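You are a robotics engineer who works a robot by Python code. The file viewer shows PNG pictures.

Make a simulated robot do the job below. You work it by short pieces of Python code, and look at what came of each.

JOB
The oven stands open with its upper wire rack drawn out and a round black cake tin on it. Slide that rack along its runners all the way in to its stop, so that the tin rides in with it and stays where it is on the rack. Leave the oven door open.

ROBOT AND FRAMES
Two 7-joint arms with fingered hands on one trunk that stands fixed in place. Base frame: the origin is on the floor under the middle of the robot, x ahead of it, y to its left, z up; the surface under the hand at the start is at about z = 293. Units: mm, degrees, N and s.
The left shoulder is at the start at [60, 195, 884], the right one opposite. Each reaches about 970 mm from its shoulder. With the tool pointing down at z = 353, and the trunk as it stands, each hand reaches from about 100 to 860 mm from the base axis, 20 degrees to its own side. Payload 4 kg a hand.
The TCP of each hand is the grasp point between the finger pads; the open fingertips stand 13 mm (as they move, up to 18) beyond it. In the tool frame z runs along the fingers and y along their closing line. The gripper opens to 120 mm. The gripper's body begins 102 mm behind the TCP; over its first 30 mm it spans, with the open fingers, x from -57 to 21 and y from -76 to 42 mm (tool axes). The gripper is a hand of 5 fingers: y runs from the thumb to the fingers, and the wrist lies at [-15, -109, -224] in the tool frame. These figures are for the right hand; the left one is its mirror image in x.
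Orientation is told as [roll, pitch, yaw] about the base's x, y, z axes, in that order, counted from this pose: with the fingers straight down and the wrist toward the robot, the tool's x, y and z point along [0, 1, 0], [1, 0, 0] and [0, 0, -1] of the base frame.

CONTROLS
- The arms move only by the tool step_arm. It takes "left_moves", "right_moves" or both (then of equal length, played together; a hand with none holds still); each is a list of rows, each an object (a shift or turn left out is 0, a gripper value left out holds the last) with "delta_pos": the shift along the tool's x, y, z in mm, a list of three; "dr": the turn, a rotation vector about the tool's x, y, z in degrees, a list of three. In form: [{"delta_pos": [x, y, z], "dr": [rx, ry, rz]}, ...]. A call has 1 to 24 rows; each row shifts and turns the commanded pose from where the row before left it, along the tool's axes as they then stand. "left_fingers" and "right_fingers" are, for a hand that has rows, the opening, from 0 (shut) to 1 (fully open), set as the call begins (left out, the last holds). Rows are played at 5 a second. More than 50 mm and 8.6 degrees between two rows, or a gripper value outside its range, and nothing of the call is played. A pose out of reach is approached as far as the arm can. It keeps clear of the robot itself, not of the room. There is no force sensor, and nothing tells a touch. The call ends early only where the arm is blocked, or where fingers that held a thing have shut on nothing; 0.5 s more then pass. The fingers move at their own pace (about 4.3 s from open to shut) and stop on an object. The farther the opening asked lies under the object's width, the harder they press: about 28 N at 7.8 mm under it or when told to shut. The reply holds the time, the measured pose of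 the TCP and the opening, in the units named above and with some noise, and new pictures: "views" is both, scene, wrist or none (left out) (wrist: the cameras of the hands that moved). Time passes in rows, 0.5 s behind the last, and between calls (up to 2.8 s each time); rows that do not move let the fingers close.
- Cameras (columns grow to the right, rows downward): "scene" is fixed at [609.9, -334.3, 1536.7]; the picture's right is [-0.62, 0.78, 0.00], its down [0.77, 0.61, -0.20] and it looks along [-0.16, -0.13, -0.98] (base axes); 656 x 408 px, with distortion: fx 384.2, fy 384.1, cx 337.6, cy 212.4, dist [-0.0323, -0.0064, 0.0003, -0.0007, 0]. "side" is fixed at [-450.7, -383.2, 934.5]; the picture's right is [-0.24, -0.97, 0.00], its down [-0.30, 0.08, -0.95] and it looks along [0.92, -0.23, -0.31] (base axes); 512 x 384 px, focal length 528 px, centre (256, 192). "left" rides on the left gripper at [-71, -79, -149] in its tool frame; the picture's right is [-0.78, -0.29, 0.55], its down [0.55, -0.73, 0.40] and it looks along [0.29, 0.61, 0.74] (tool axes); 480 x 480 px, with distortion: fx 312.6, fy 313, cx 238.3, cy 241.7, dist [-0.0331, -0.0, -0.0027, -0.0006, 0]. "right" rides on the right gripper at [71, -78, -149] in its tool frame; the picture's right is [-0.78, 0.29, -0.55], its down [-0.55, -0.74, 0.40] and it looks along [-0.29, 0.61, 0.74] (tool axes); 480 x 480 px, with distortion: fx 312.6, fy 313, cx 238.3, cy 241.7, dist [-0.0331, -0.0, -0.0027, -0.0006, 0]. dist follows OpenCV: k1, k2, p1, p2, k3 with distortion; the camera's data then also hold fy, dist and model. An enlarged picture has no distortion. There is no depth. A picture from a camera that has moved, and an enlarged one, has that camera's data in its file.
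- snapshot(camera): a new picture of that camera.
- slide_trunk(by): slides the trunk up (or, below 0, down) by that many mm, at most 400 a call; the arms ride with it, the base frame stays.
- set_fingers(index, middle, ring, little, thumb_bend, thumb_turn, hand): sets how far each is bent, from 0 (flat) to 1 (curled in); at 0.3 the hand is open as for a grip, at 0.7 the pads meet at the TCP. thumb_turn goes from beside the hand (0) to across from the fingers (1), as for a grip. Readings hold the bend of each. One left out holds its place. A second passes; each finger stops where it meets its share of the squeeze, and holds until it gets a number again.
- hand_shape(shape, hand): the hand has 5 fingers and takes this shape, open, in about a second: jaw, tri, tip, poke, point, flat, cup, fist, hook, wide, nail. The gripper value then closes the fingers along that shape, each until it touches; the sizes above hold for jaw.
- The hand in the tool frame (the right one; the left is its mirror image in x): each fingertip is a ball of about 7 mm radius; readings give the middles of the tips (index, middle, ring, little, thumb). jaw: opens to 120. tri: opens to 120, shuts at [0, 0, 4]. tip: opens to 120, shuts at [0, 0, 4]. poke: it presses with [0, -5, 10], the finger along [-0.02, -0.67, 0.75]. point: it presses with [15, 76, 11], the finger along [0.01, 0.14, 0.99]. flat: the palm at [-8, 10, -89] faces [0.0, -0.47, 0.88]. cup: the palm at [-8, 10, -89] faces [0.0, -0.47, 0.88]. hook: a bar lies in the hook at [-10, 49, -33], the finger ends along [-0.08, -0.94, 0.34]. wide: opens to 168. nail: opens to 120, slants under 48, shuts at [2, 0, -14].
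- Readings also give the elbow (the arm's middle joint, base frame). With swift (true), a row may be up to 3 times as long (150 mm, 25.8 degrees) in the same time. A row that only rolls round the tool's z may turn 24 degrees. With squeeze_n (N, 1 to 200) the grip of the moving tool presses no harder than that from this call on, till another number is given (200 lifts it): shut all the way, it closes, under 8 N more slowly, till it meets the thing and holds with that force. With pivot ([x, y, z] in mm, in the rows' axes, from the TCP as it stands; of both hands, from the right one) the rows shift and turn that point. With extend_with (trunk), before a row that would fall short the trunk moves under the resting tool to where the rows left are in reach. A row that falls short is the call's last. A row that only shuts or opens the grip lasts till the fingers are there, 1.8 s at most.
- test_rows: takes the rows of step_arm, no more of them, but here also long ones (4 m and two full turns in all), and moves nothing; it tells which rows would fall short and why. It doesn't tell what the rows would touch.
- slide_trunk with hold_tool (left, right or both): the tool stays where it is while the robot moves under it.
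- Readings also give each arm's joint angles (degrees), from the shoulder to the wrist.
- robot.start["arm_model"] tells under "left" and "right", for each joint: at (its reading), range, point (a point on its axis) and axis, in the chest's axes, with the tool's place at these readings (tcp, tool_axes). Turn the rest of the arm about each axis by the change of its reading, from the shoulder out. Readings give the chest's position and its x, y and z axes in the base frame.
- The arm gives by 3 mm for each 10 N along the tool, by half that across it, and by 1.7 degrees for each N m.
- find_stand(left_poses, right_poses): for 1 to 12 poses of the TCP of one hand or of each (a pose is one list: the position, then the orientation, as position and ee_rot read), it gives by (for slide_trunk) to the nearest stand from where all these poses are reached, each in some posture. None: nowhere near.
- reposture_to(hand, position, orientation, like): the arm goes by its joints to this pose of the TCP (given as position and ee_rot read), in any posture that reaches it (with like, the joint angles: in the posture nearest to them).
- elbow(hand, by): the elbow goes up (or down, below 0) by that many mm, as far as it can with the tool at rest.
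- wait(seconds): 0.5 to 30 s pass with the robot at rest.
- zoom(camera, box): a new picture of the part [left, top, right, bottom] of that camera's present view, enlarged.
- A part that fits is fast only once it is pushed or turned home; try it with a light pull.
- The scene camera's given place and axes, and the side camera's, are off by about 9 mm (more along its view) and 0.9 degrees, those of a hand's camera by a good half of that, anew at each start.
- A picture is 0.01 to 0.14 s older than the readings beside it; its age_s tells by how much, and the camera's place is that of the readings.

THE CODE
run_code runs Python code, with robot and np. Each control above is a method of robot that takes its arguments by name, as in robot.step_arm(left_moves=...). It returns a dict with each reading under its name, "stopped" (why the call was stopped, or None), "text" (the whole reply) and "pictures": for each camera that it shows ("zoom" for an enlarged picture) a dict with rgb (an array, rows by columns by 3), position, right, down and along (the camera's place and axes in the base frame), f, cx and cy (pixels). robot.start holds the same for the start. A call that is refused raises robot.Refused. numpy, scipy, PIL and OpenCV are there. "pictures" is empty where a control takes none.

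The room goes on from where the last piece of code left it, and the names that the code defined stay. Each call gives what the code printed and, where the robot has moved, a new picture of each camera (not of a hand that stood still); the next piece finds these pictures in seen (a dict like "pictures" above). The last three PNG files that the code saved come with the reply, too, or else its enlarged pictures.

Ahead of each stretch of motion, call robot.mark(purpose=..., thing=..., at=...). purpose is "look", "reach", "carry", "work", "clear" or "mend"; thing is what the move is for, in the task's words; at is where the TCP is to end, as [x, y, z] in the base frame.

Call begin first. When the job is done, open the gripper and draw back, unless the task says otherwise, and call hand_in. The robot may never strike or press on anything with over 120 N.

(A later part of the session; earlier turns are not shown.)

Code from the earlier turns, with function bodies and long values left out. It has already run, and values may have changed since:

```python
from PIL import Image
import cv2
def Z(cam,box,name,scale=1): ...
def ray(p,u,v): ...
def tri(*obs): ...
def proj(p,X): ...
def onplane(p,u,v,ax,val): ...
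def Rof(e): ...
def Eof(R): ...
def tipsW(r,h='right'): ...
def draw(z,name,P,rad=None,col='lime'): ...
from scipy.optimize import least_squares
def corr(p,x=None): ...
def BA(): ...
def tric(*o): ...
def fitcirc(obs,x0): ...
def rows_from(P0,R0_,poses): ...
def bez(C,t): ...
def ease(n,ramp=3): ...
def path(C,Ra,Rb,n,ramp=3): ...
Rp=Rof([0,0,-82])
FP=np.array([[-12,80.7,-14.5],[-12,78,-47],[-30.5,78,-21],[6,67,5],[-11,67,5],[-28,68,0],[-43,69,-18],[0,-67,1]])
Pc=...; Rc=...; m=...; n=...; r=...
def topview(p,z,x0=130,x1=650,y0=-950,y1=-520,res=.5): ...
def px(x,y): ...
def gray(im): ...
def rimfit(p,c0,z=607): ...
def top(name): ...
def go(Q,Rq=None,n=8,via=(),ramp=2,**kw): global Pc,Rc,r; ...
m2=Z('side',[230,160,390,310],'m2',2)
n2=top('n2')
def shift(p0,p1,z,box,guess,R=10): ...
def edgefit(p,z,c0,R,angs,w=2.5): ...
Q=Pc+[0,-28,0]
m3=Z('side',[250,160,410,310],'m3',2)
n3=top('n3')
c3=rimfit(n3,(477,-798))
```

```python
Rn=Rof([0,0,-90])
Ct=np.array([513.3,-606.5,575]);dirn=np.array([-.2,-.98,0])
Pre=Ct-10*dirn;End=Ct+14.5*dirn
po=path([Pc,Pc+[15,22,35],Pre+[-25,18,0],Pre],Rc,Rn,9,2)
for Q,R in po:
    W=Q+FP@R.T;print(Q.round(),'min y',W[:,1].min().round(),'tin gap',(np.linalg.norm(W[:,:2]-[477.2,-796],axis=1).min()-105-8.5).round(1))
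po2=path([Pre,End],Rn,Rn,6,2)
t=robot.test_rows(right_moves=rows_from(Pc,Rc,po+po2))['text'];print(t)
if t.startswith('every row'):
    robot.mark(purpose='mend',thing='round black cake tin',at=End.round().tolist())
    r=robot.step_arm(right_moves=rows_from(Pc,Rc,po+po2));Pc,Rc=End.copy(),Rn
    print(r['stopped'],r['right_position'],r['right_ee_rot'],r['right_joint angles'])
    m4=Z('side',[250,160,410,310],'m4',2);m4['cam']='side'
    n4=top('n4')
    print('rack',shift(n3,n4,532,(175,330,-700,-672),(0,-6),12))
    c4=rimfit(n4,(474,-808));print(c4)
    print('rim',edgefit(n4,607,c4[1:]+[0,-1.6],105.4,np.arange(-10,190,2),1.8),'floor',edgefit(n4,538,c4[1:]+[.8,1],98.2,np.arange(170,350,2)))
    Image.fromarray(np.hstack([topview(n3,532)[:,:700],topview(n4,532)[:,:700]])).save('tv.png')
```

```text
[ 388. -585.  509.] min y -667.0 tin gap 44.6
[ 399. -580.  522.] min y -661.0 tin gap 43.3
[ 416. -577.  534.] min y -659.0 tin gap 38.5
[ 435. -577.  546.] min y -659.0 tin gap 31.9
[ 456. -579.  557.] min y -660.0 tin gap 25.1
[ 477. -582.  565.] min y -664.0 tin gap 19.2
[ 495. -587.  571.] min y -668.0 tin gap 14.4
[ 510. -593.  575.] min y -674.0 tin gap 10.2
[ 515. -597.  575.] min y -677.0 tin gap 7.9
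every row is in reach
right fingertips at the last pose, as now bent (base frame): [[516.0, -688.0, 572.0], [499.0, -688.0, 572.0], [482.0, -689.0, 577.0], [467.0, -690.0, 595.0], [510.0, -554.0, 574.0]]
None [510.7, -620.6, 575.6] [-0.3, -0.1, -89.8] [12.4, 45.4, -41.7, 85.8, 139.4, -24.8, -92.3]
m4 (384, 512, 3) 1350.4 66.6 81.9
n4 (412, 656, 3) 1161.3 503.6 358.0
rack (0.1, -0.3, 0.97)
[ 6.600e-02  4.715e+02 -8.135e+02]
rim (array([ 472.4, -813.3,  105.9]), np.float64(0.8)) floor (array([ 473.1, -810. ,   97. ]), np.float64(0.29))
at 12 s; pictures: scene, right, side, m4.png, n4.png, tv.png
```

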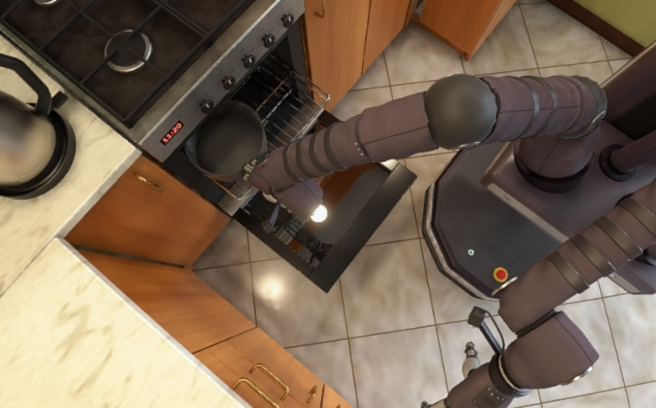

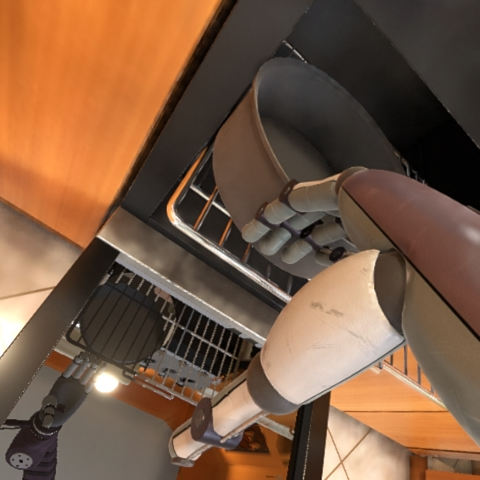

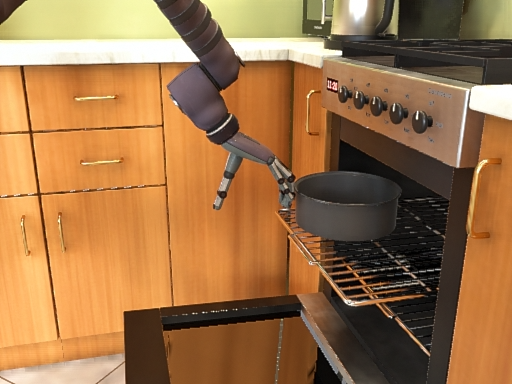

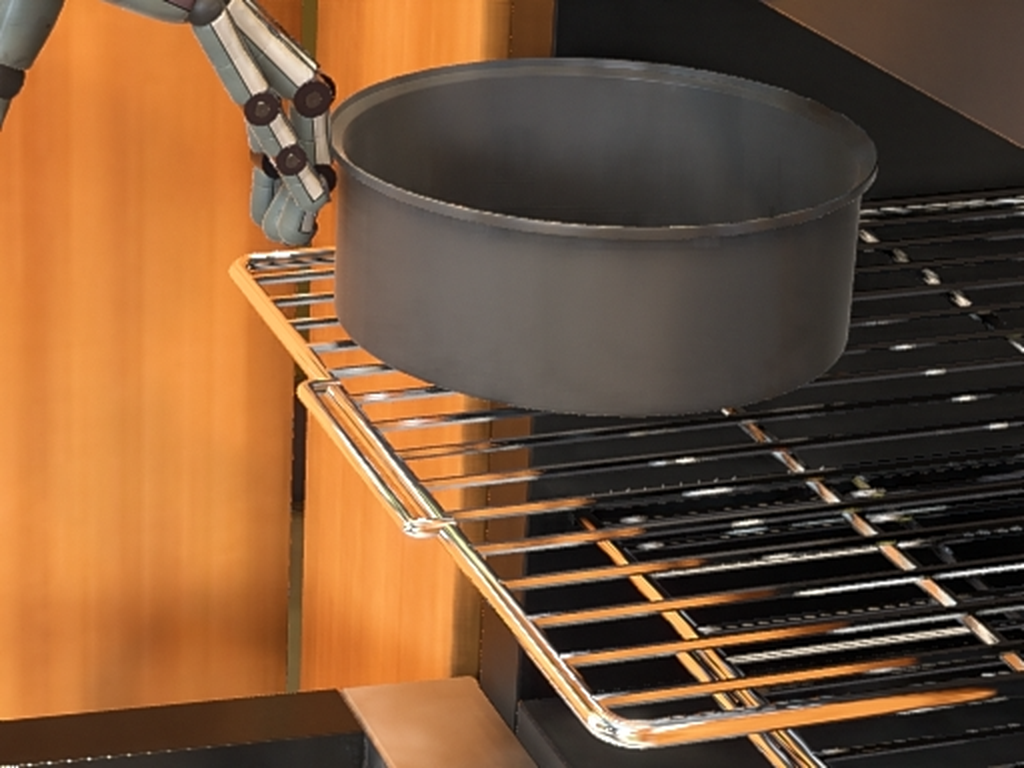

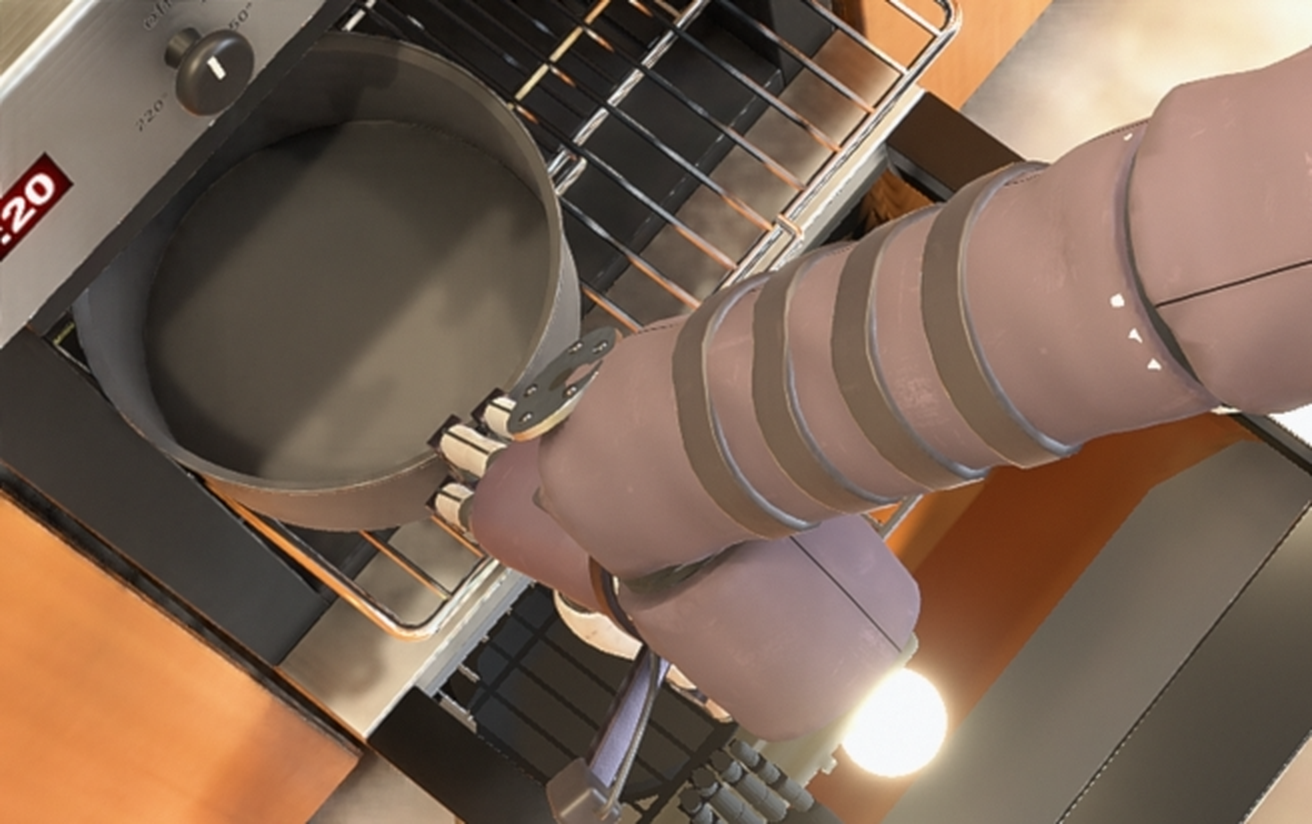

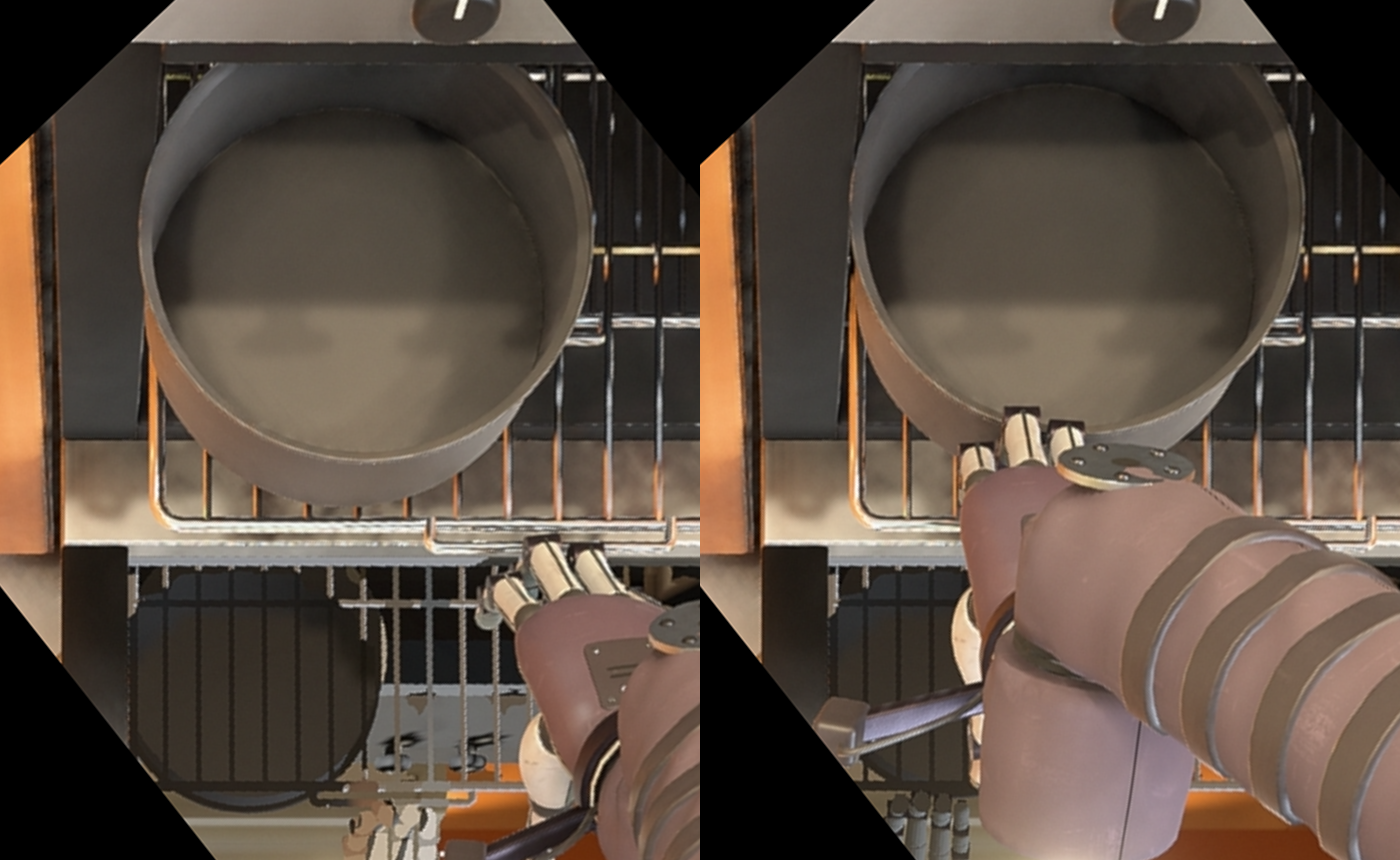

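```python
sd=dict(seen['side']);sd['cam']='side'
print('wrist disk',tric((n4,565,385),(sd,239,63)),'tcp',Pc)
Ct2=np.array([390,-583,502.])
po=path([Pc,Pc+[-25,48,0],Ct2+[0,24,8],Ct2],Rc,Rp,9,2)
for Q,R in po:
    W=Q+FP@R.T;print(Q.round(),'back y',(W[:,1].min()-8.5).round(),'low z',(W[:,2].min()-7).round())
steps=[6,8,9,10,12,14,16,16,16,15,13,10,5]
po2=[(Ct2+[0,-s,0],Rp) for s in np.cumsum(steps)]
End=po2[-1][0];print(End)
t=robot.test_rows(right_moves=rows_from(Pc,Rc,po+po2+[(End+[0,-30,0],Rp)]))['text'];print(t)
if t.startswith('every row'):
    robot.mark(purpose='reach',thing='upper wire rack',at=Ct2.round().tolist())
    r=robot.step_arm(right_moves=rows_from(Pc,Rc,po));Pc,Rc=Ct2.copy(),Rp
    print(r['stopped'],r['right_position'],r['right_ee_rot'])
    if r['stopped'] is None and np.linalg.norm(np.array(r['right_position'])-Pc)<5:
        robot.mark(purpose='work',thing='upper wire rack',at=End.round().tolist())
        r=robot.step_arm(right_moves=rows_from(Pc,Rc,po2));Pc=End.copy()
        print(r['stopped'],r['right_position'],r['right_ee_rot'],r['right_fingertips'],r['right_joint angles'])
    m5=Z('side',[270,80,490,330],'m5',2);m5['cam']='side'
    n5=Z('scene',[150,50,350,200],'n5',2);n5['cam']='scene'
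```

```text
wrist disk (array([ 491.3, -595.6,  849.4]), [0.6, 0.6]) tcp [ 510.4  -620.71  575.  ]
[ 505. -612.  574.] back y -701.0 low z 562.0
[ 490. -597.  569.] back y -687.0 low z 557.0
[ 471. -586.  560.] back y -676.0 low z 548.0
[ 451. -578.  548.] back y -667.0 low z 536.0
[ 431. -573.  535.] back y -663.0 low z 523.0
[ 413. -571.  522.] back y -661.0 low z 510.0
[ 399. -573.  512.] back y -663.0 low z 500.0
[ 391. -579.  504.] back y -669.0 low z 492.0
[ 390. -583.  502.] back y -673.0 low z 490.0
[ 390. -733.  502.]
every row is in reach
right fingertips at the last pose, as now bent (base frame): [[405.0, -829.0, 499.0], [388.0, -831.0, 500.0], [372.0, -834.0, 504.0], [357.0, -837.0, 522.0], [381.0, -697.0, 503.0]]
None [389.7, -581.9, 503.0] [-0.1, 0.1, -82.2]
None [387.5, -733.6, 502.7] [-0.1, -0.1, -82.0] [[5.9, 67.1, 5.1], [-10.6, 66.8, 5.3], [-28.8, 68.4, 0.0], [-42.5, 68.8, -19.0], [0.2, -67.0, 1.5]] [40.2, 46.6, -28.4, 82.1, 118.8, -8.5, -92.4]
m5 (384, 512, 3) 810.3 118.8 172.0
n5 (412, 656, 3) 1036.6 567.6 444.9
at 18 s; pictures: scene, right, side, m5.png, n5.png
```

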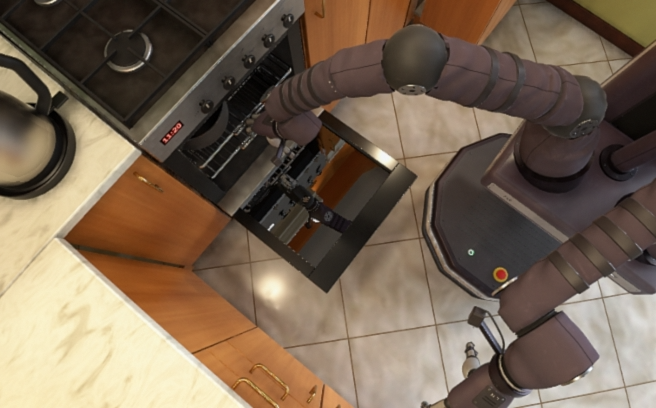

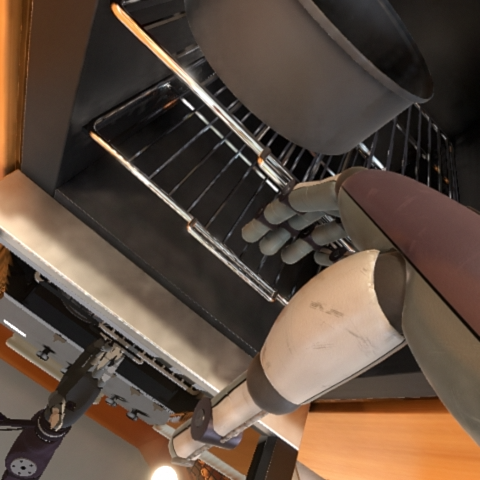

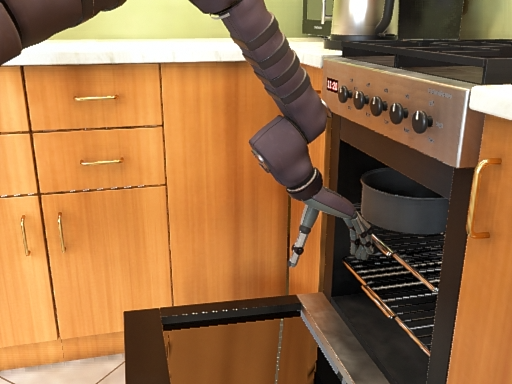

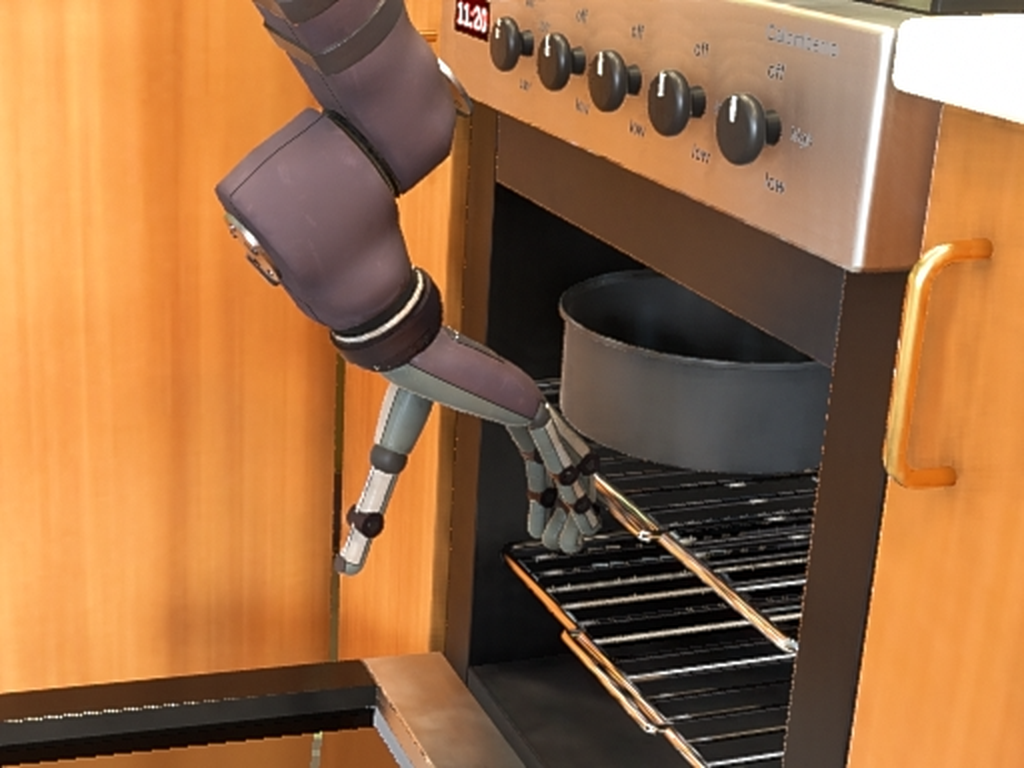

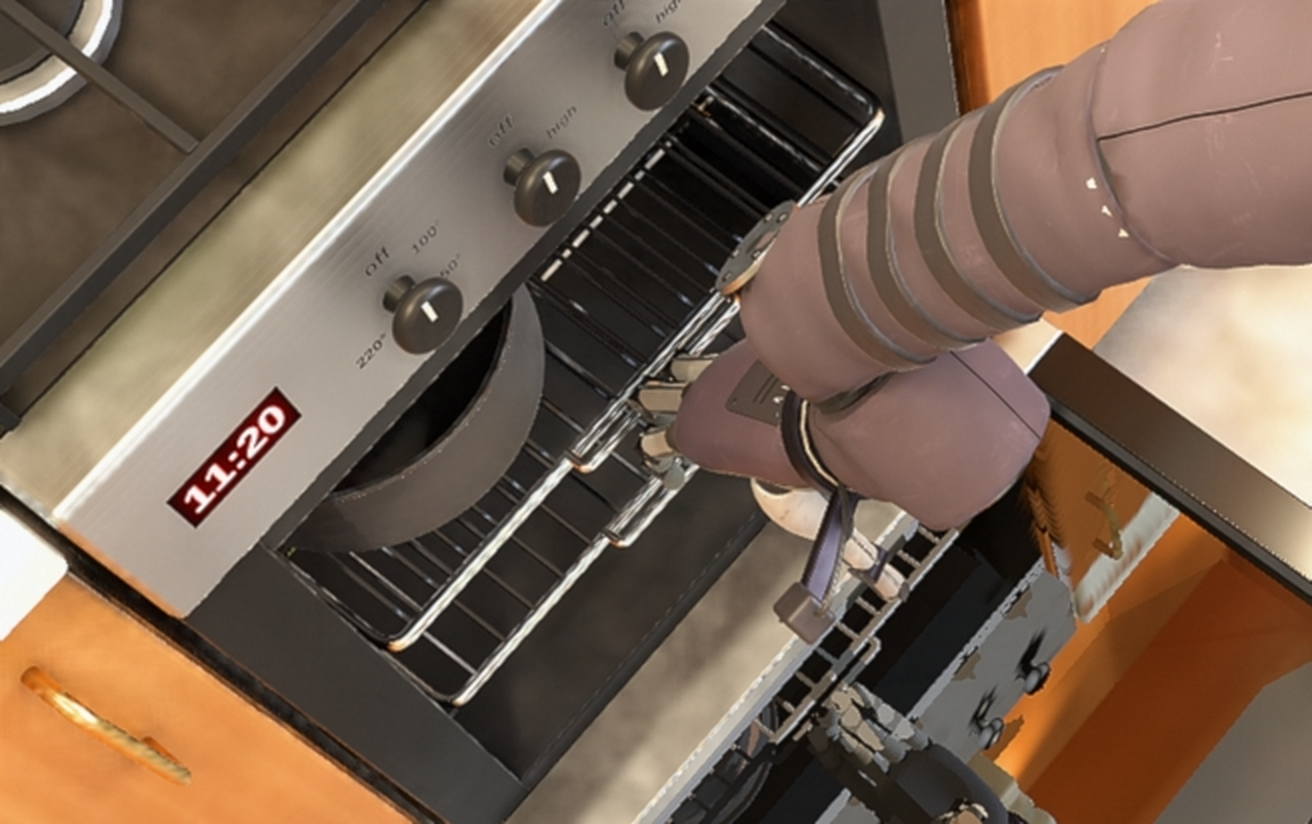

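```python
print('disk',tric((n5,755,248),(m5,455,88)))
print('upper loop',onplane(corr(m5),644,537,0,316),onplane(corr(n5),586,467,0,434.7),'lower',onplane(corr(m5),650,728,0,316),onplane(corr(n5),621,543,0,434.7))
def fine(tag):
    s=Z('side',[335,190,455,310],'s'+tag,2);s['cam']='side'
    t=Z('scene',[175,105,265,190],'t'+tag,2);t['cam']='scene'
    return s,t
s5,t5=fine('5')
Q=Pc+[0,-18,0]
robot.mark(purpose='work',thing='upper wire rack',at=Q.round().tolist())
go(Q,n=6)
s6,t6=fine('6')
print('rack moved',shift(t5,t6,532,(420,560,-840,-820),(0,-14),8))
Image.fromarray(np.hstack([topview(t5,532)[:500,:700],topview(t6,532)[:500,:700]])).save('tv.png')
```

```text
disk (array([ 365. , -712.5,  783.6]), [2.4, 2.4])
upper loop [ 316.  -822.4  530.6] [ 434.7 -823.4  532. ] lower [ 316.  -837.6  402.9] [ 434.7 -841.4  398. ]
s5 (384, 512, 3) 1688.1 -188.8 6.4
t5 (412, 656, 3) 1839.7 894.3 518.8
aim [ 390. -751.  502.] stopped None
time 19.7
right_position [389.8, -750.4, 503.9]
right_ee_rot [-0.2, -0.4, -82.3]
right_bend [0.3, 0.31, 0.3, 0.3, 0.29, 0.97]
right_fingertips [[5.9, 67.1, 5.1], [-10.6, 65.0, 5.1], [-28.8, 68.4, 0.0], [-42.5, 68.8, -19.0], [0.2, -67.0, 1.5]]
right_joint angles [44.5, 46.8, -24.1, 78.9, 119.9, -10.2, -96.3]
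s6 (384, 512, 3) 1688.1 -188.8 6.4
t6 (412, 656, 3) 1839.7 894.3 518.8
rack moved (-0.0, -15.8, 0.94)
at 20 s; pictures: scene, right, side, s6.png, t6.png, tv.png
```

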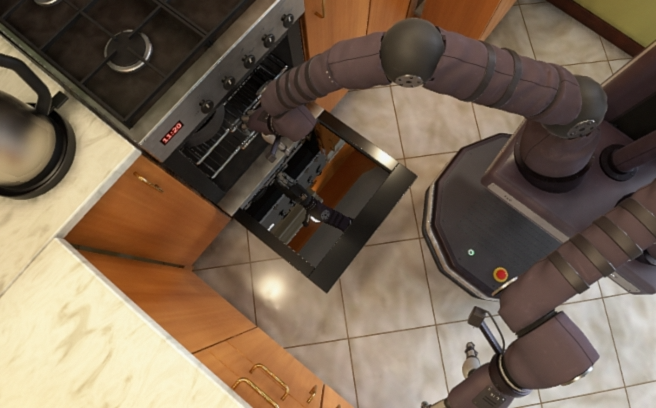

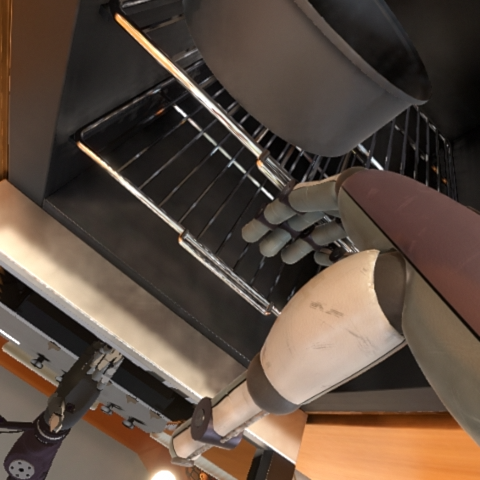

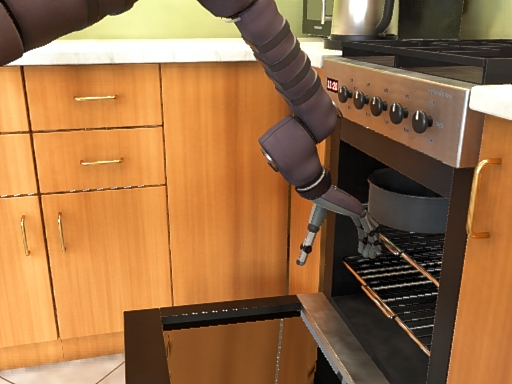

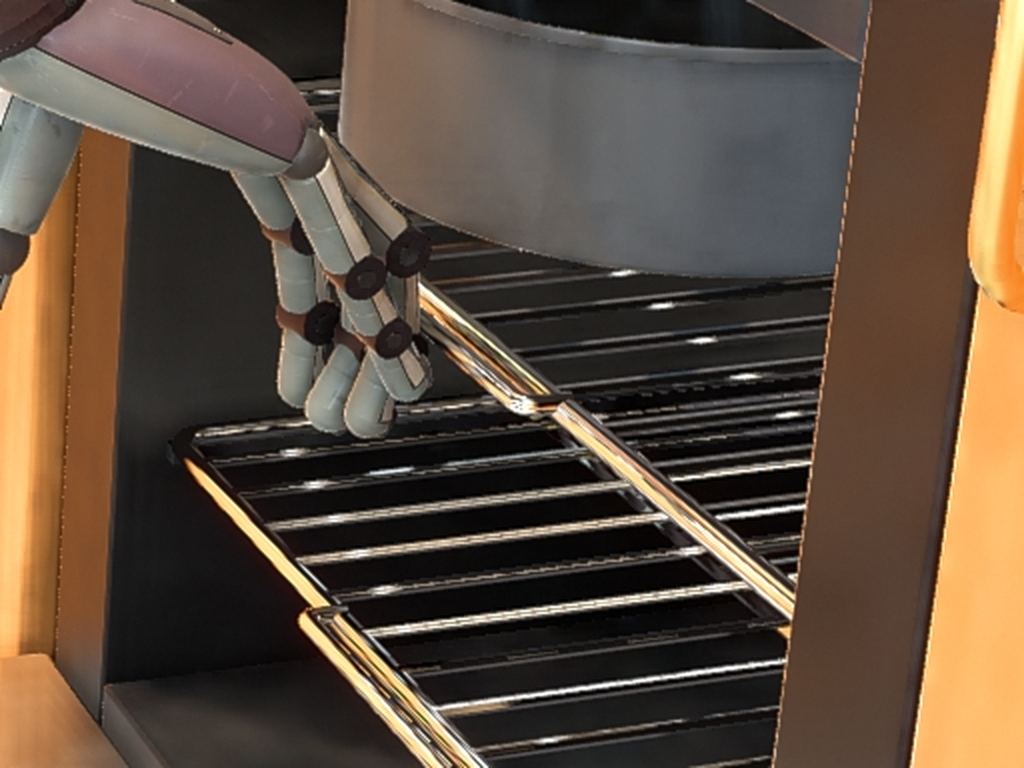

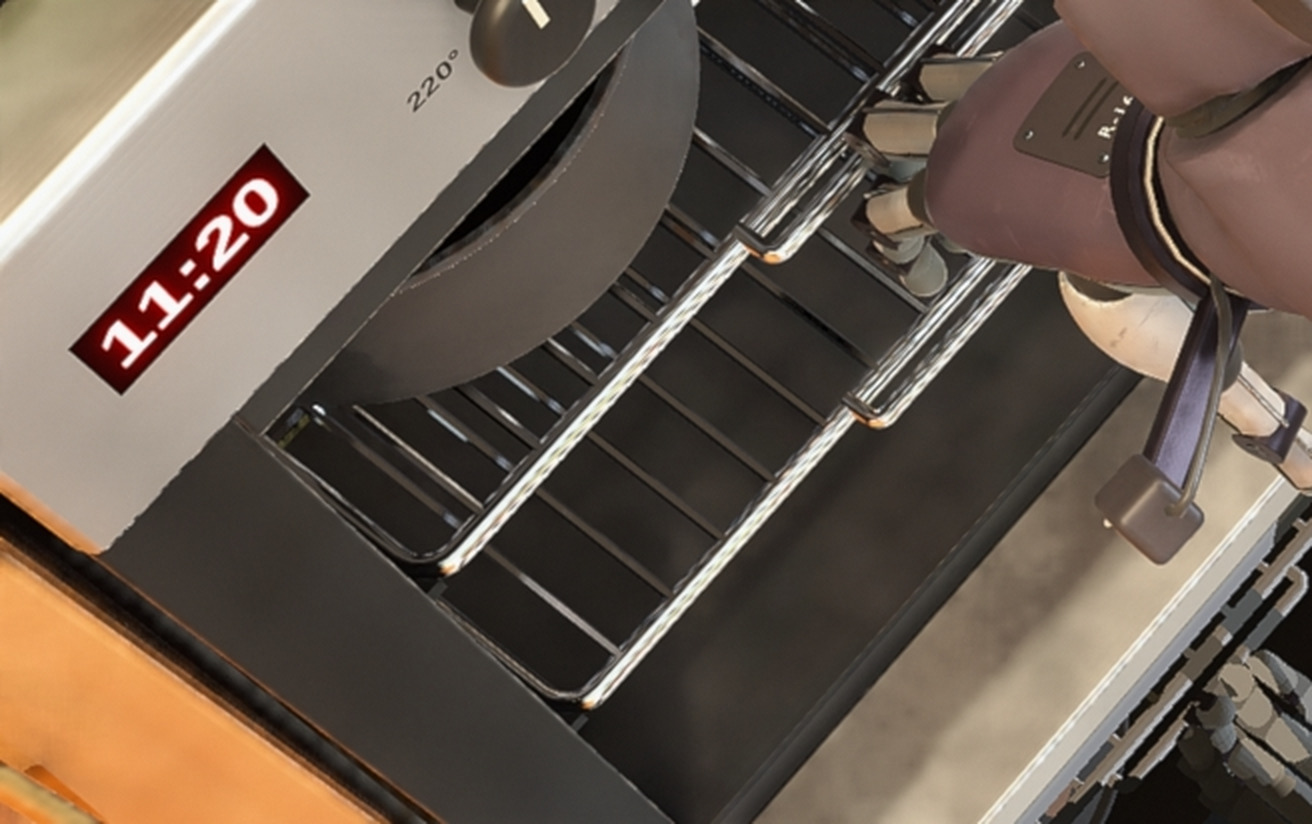

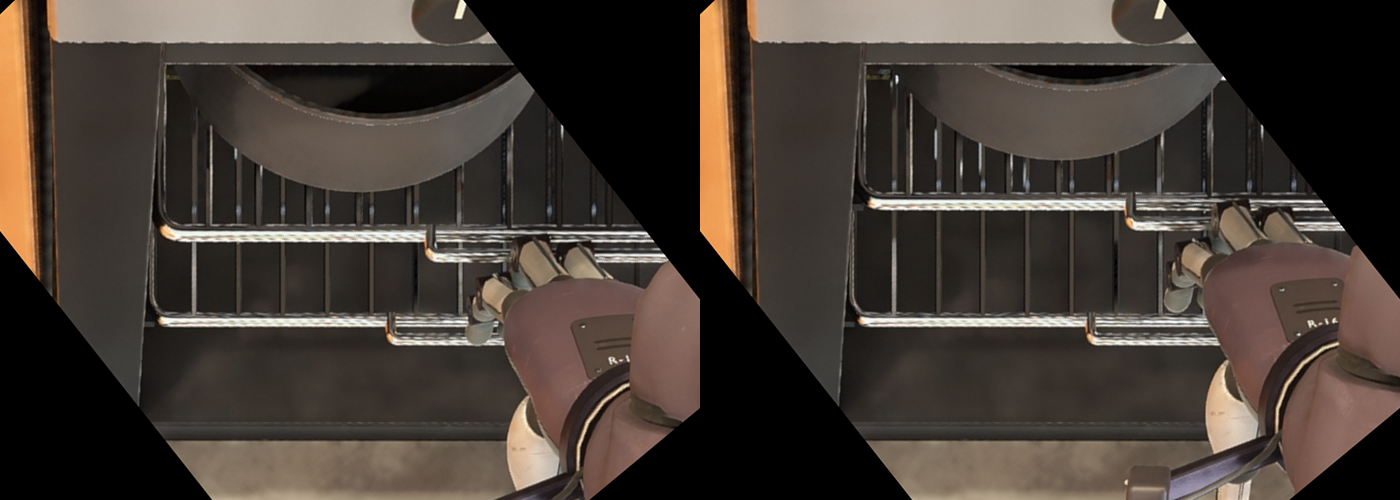

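```python
rp=dict(seen['right']);rp['cam']='right'
print('lower far loop',tric((t6,879,422),(s6,305,617),(rp,181,239)))
print('upper far loop',tric((t6,773,256),(rp,259,164)),onplane(corr(t6),773,256,2,532.2),'near',onplane(corr(s6),520,403,0,316))
print('lower by x',onplane(corr(t6),879,422,0,onplane(corr(t6),773,256,2,532.2)[0]))
print('travel',shift(n,t6,532,(420,560,-616,-596),(0,-240),8))
print('tin base start',edgefit(n,536,(490,-729.4),100.3,np.arange(45,135,1)),'now',edgefit(t6,536,(471.5,-968),100.3,np.arange(45,135,1)))
```

```text
lower far loop (array([ 433.7, -838.2,  403.5]), [1.2, 0.2, 1.3])
upper far loop (array([ 432.6, -842. ,  526.3]), [1.2, 1.2]) [ 434.8 -839.   532.2] near [ 316.  -837.9  532.3]
lower by x [ 434.8 -838.4  402.7]
travel (-1.2, -239.6, 0.71)
tin base start (array([ 490.3, -730.5,  101.3]), np.float64(0.12)) now (array([ 470.7, -967.6,   99.7]), np.float64(0.09))
at 20 s; pictures: none, as the robot has not moved
```

```python
Q=np.array([380,-570,610.]);via=[Pc+[0,90,5]]
t=robot.test_rows(right_moves=rows_from(Pc,Rc,path([Pc,*via,Q],Rc,Rc,9,2)))['text'];print(t)
if t.startswith('every row'):
    robot.mark(purpose='clear',thing='upper wire rack',at=Q.tolist())
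    go(Q,n=9,via=via)
    s7=Z('side',[270,80,490,330],'s7',2);s7['cam']='side'
    t7=Z('scene',[175,105,265,190],'t7',2);t7['cam']='scene'
    print('rack since press',shift(t6,t7,532,(440,560,-856,-836),(0,0),6),'tin',edgefit(t7,536,(471,-968),100.3,np.arange(45,135,1)))
```

```text
every row is in reach
right fingertips at the last pose, as now bent (base frame): [[395.0, -635.0, 607.0], [378.0, -636.0, 607.0], [361.0, -641.0, 612.0], [347.0, -644.0, 630.0], [370.0, -504.0, 610.0]]
aim [ 380. -570.  610.] stopped None
time 22.1
right_position [380.3, -569.9, 612.1]
right_ee_rot [0.0, -0.3, -82.0]
right_bend [0.3, 0.3, 0.3, 0.3, 0.29, 0.97]
right_fingertips [[5.9, 67.1, 5.1], [-10.9, 67.0, 4.9], [-28.8, 68.4, 0.0], [-42.5, 68.8, -19.0], [0.2, -67.0, 1.5]]
right_joint angles [-6.9, 35.0, -62.9, 114.5, 111.2, -7.4, -71.0]
s7 (384, 512, 3) 810.3 118.8 172.0
t7 (412, 656, 3) 1839.7 894.3 518.8
rack since press (-0.0, 0.0, 1.0) tin (array([ 470.7, -967.4,   99.6]), np.float64(0.09))
at 22 s; pictures: scene, right, side, s7.png, t7.png
```

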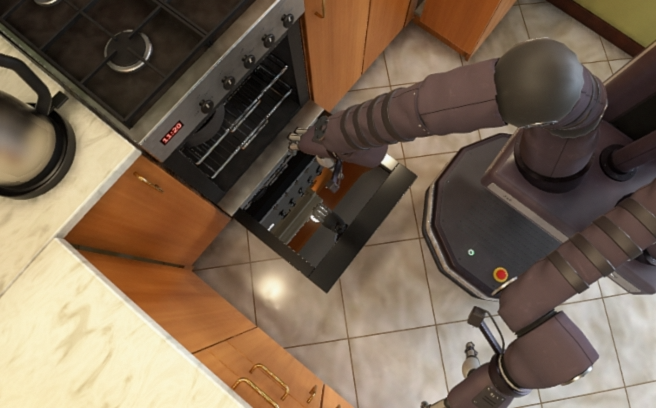

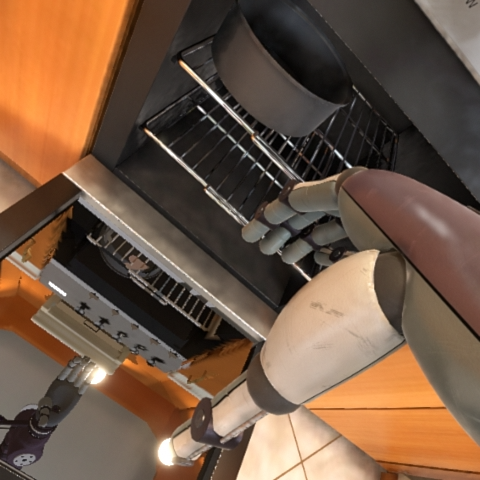

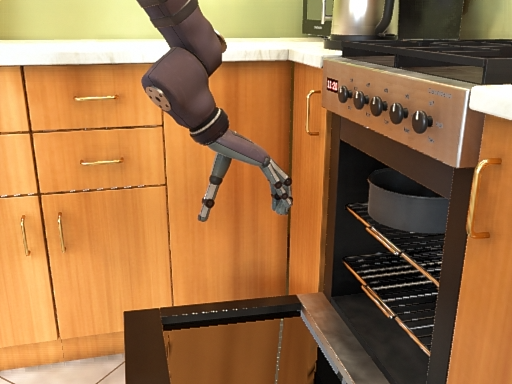

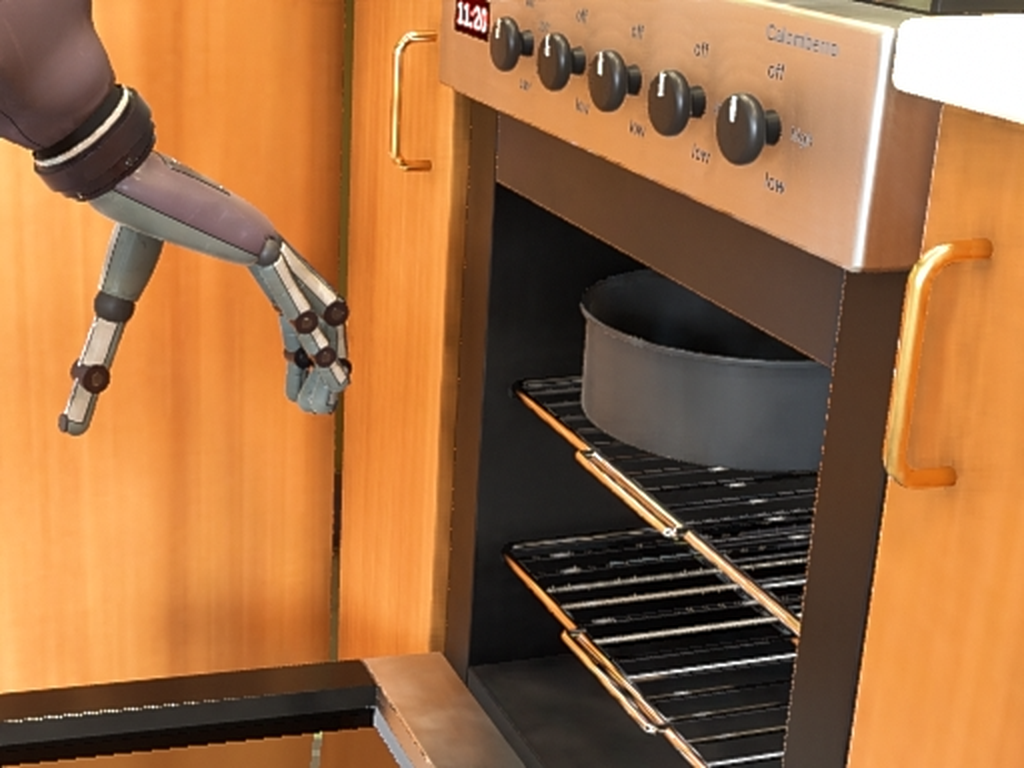

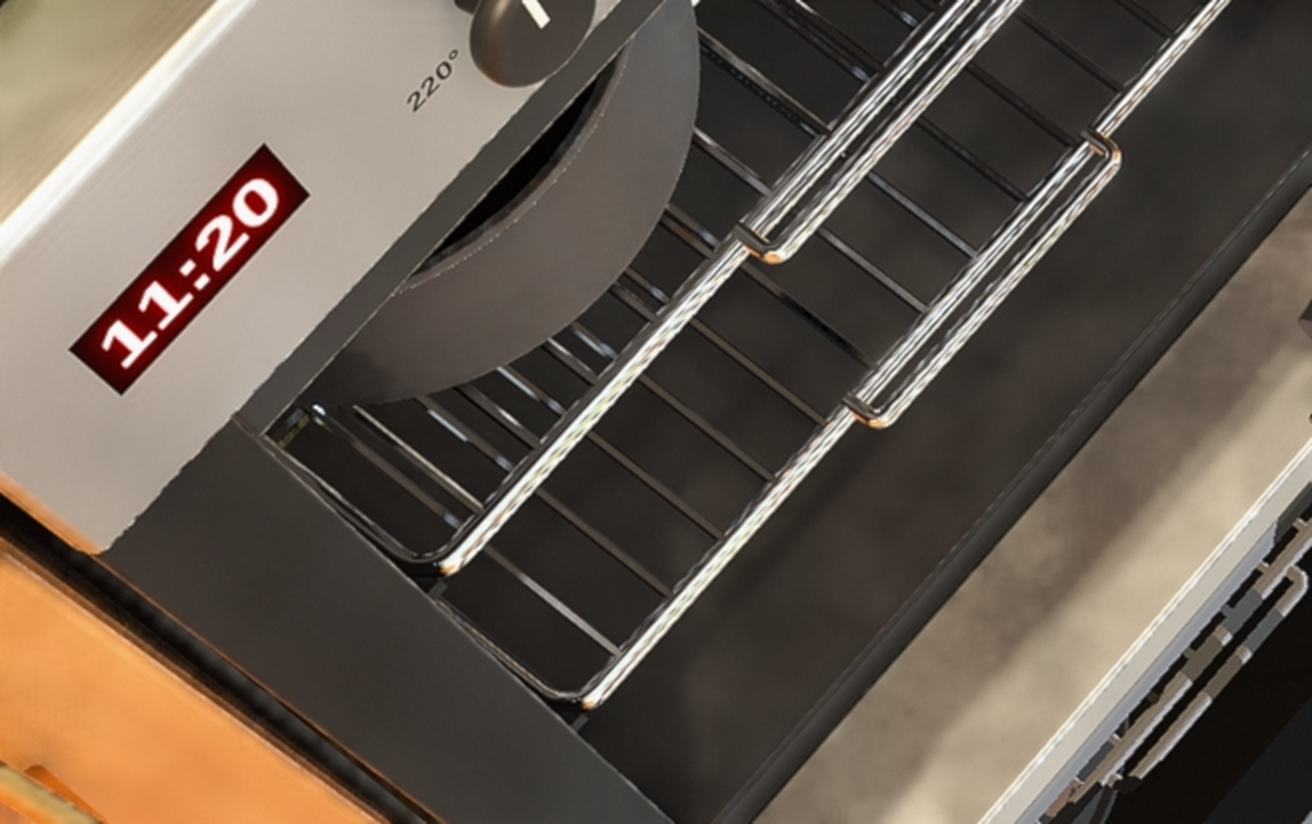

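Request:
hand_in()

```text
Handed in.
```

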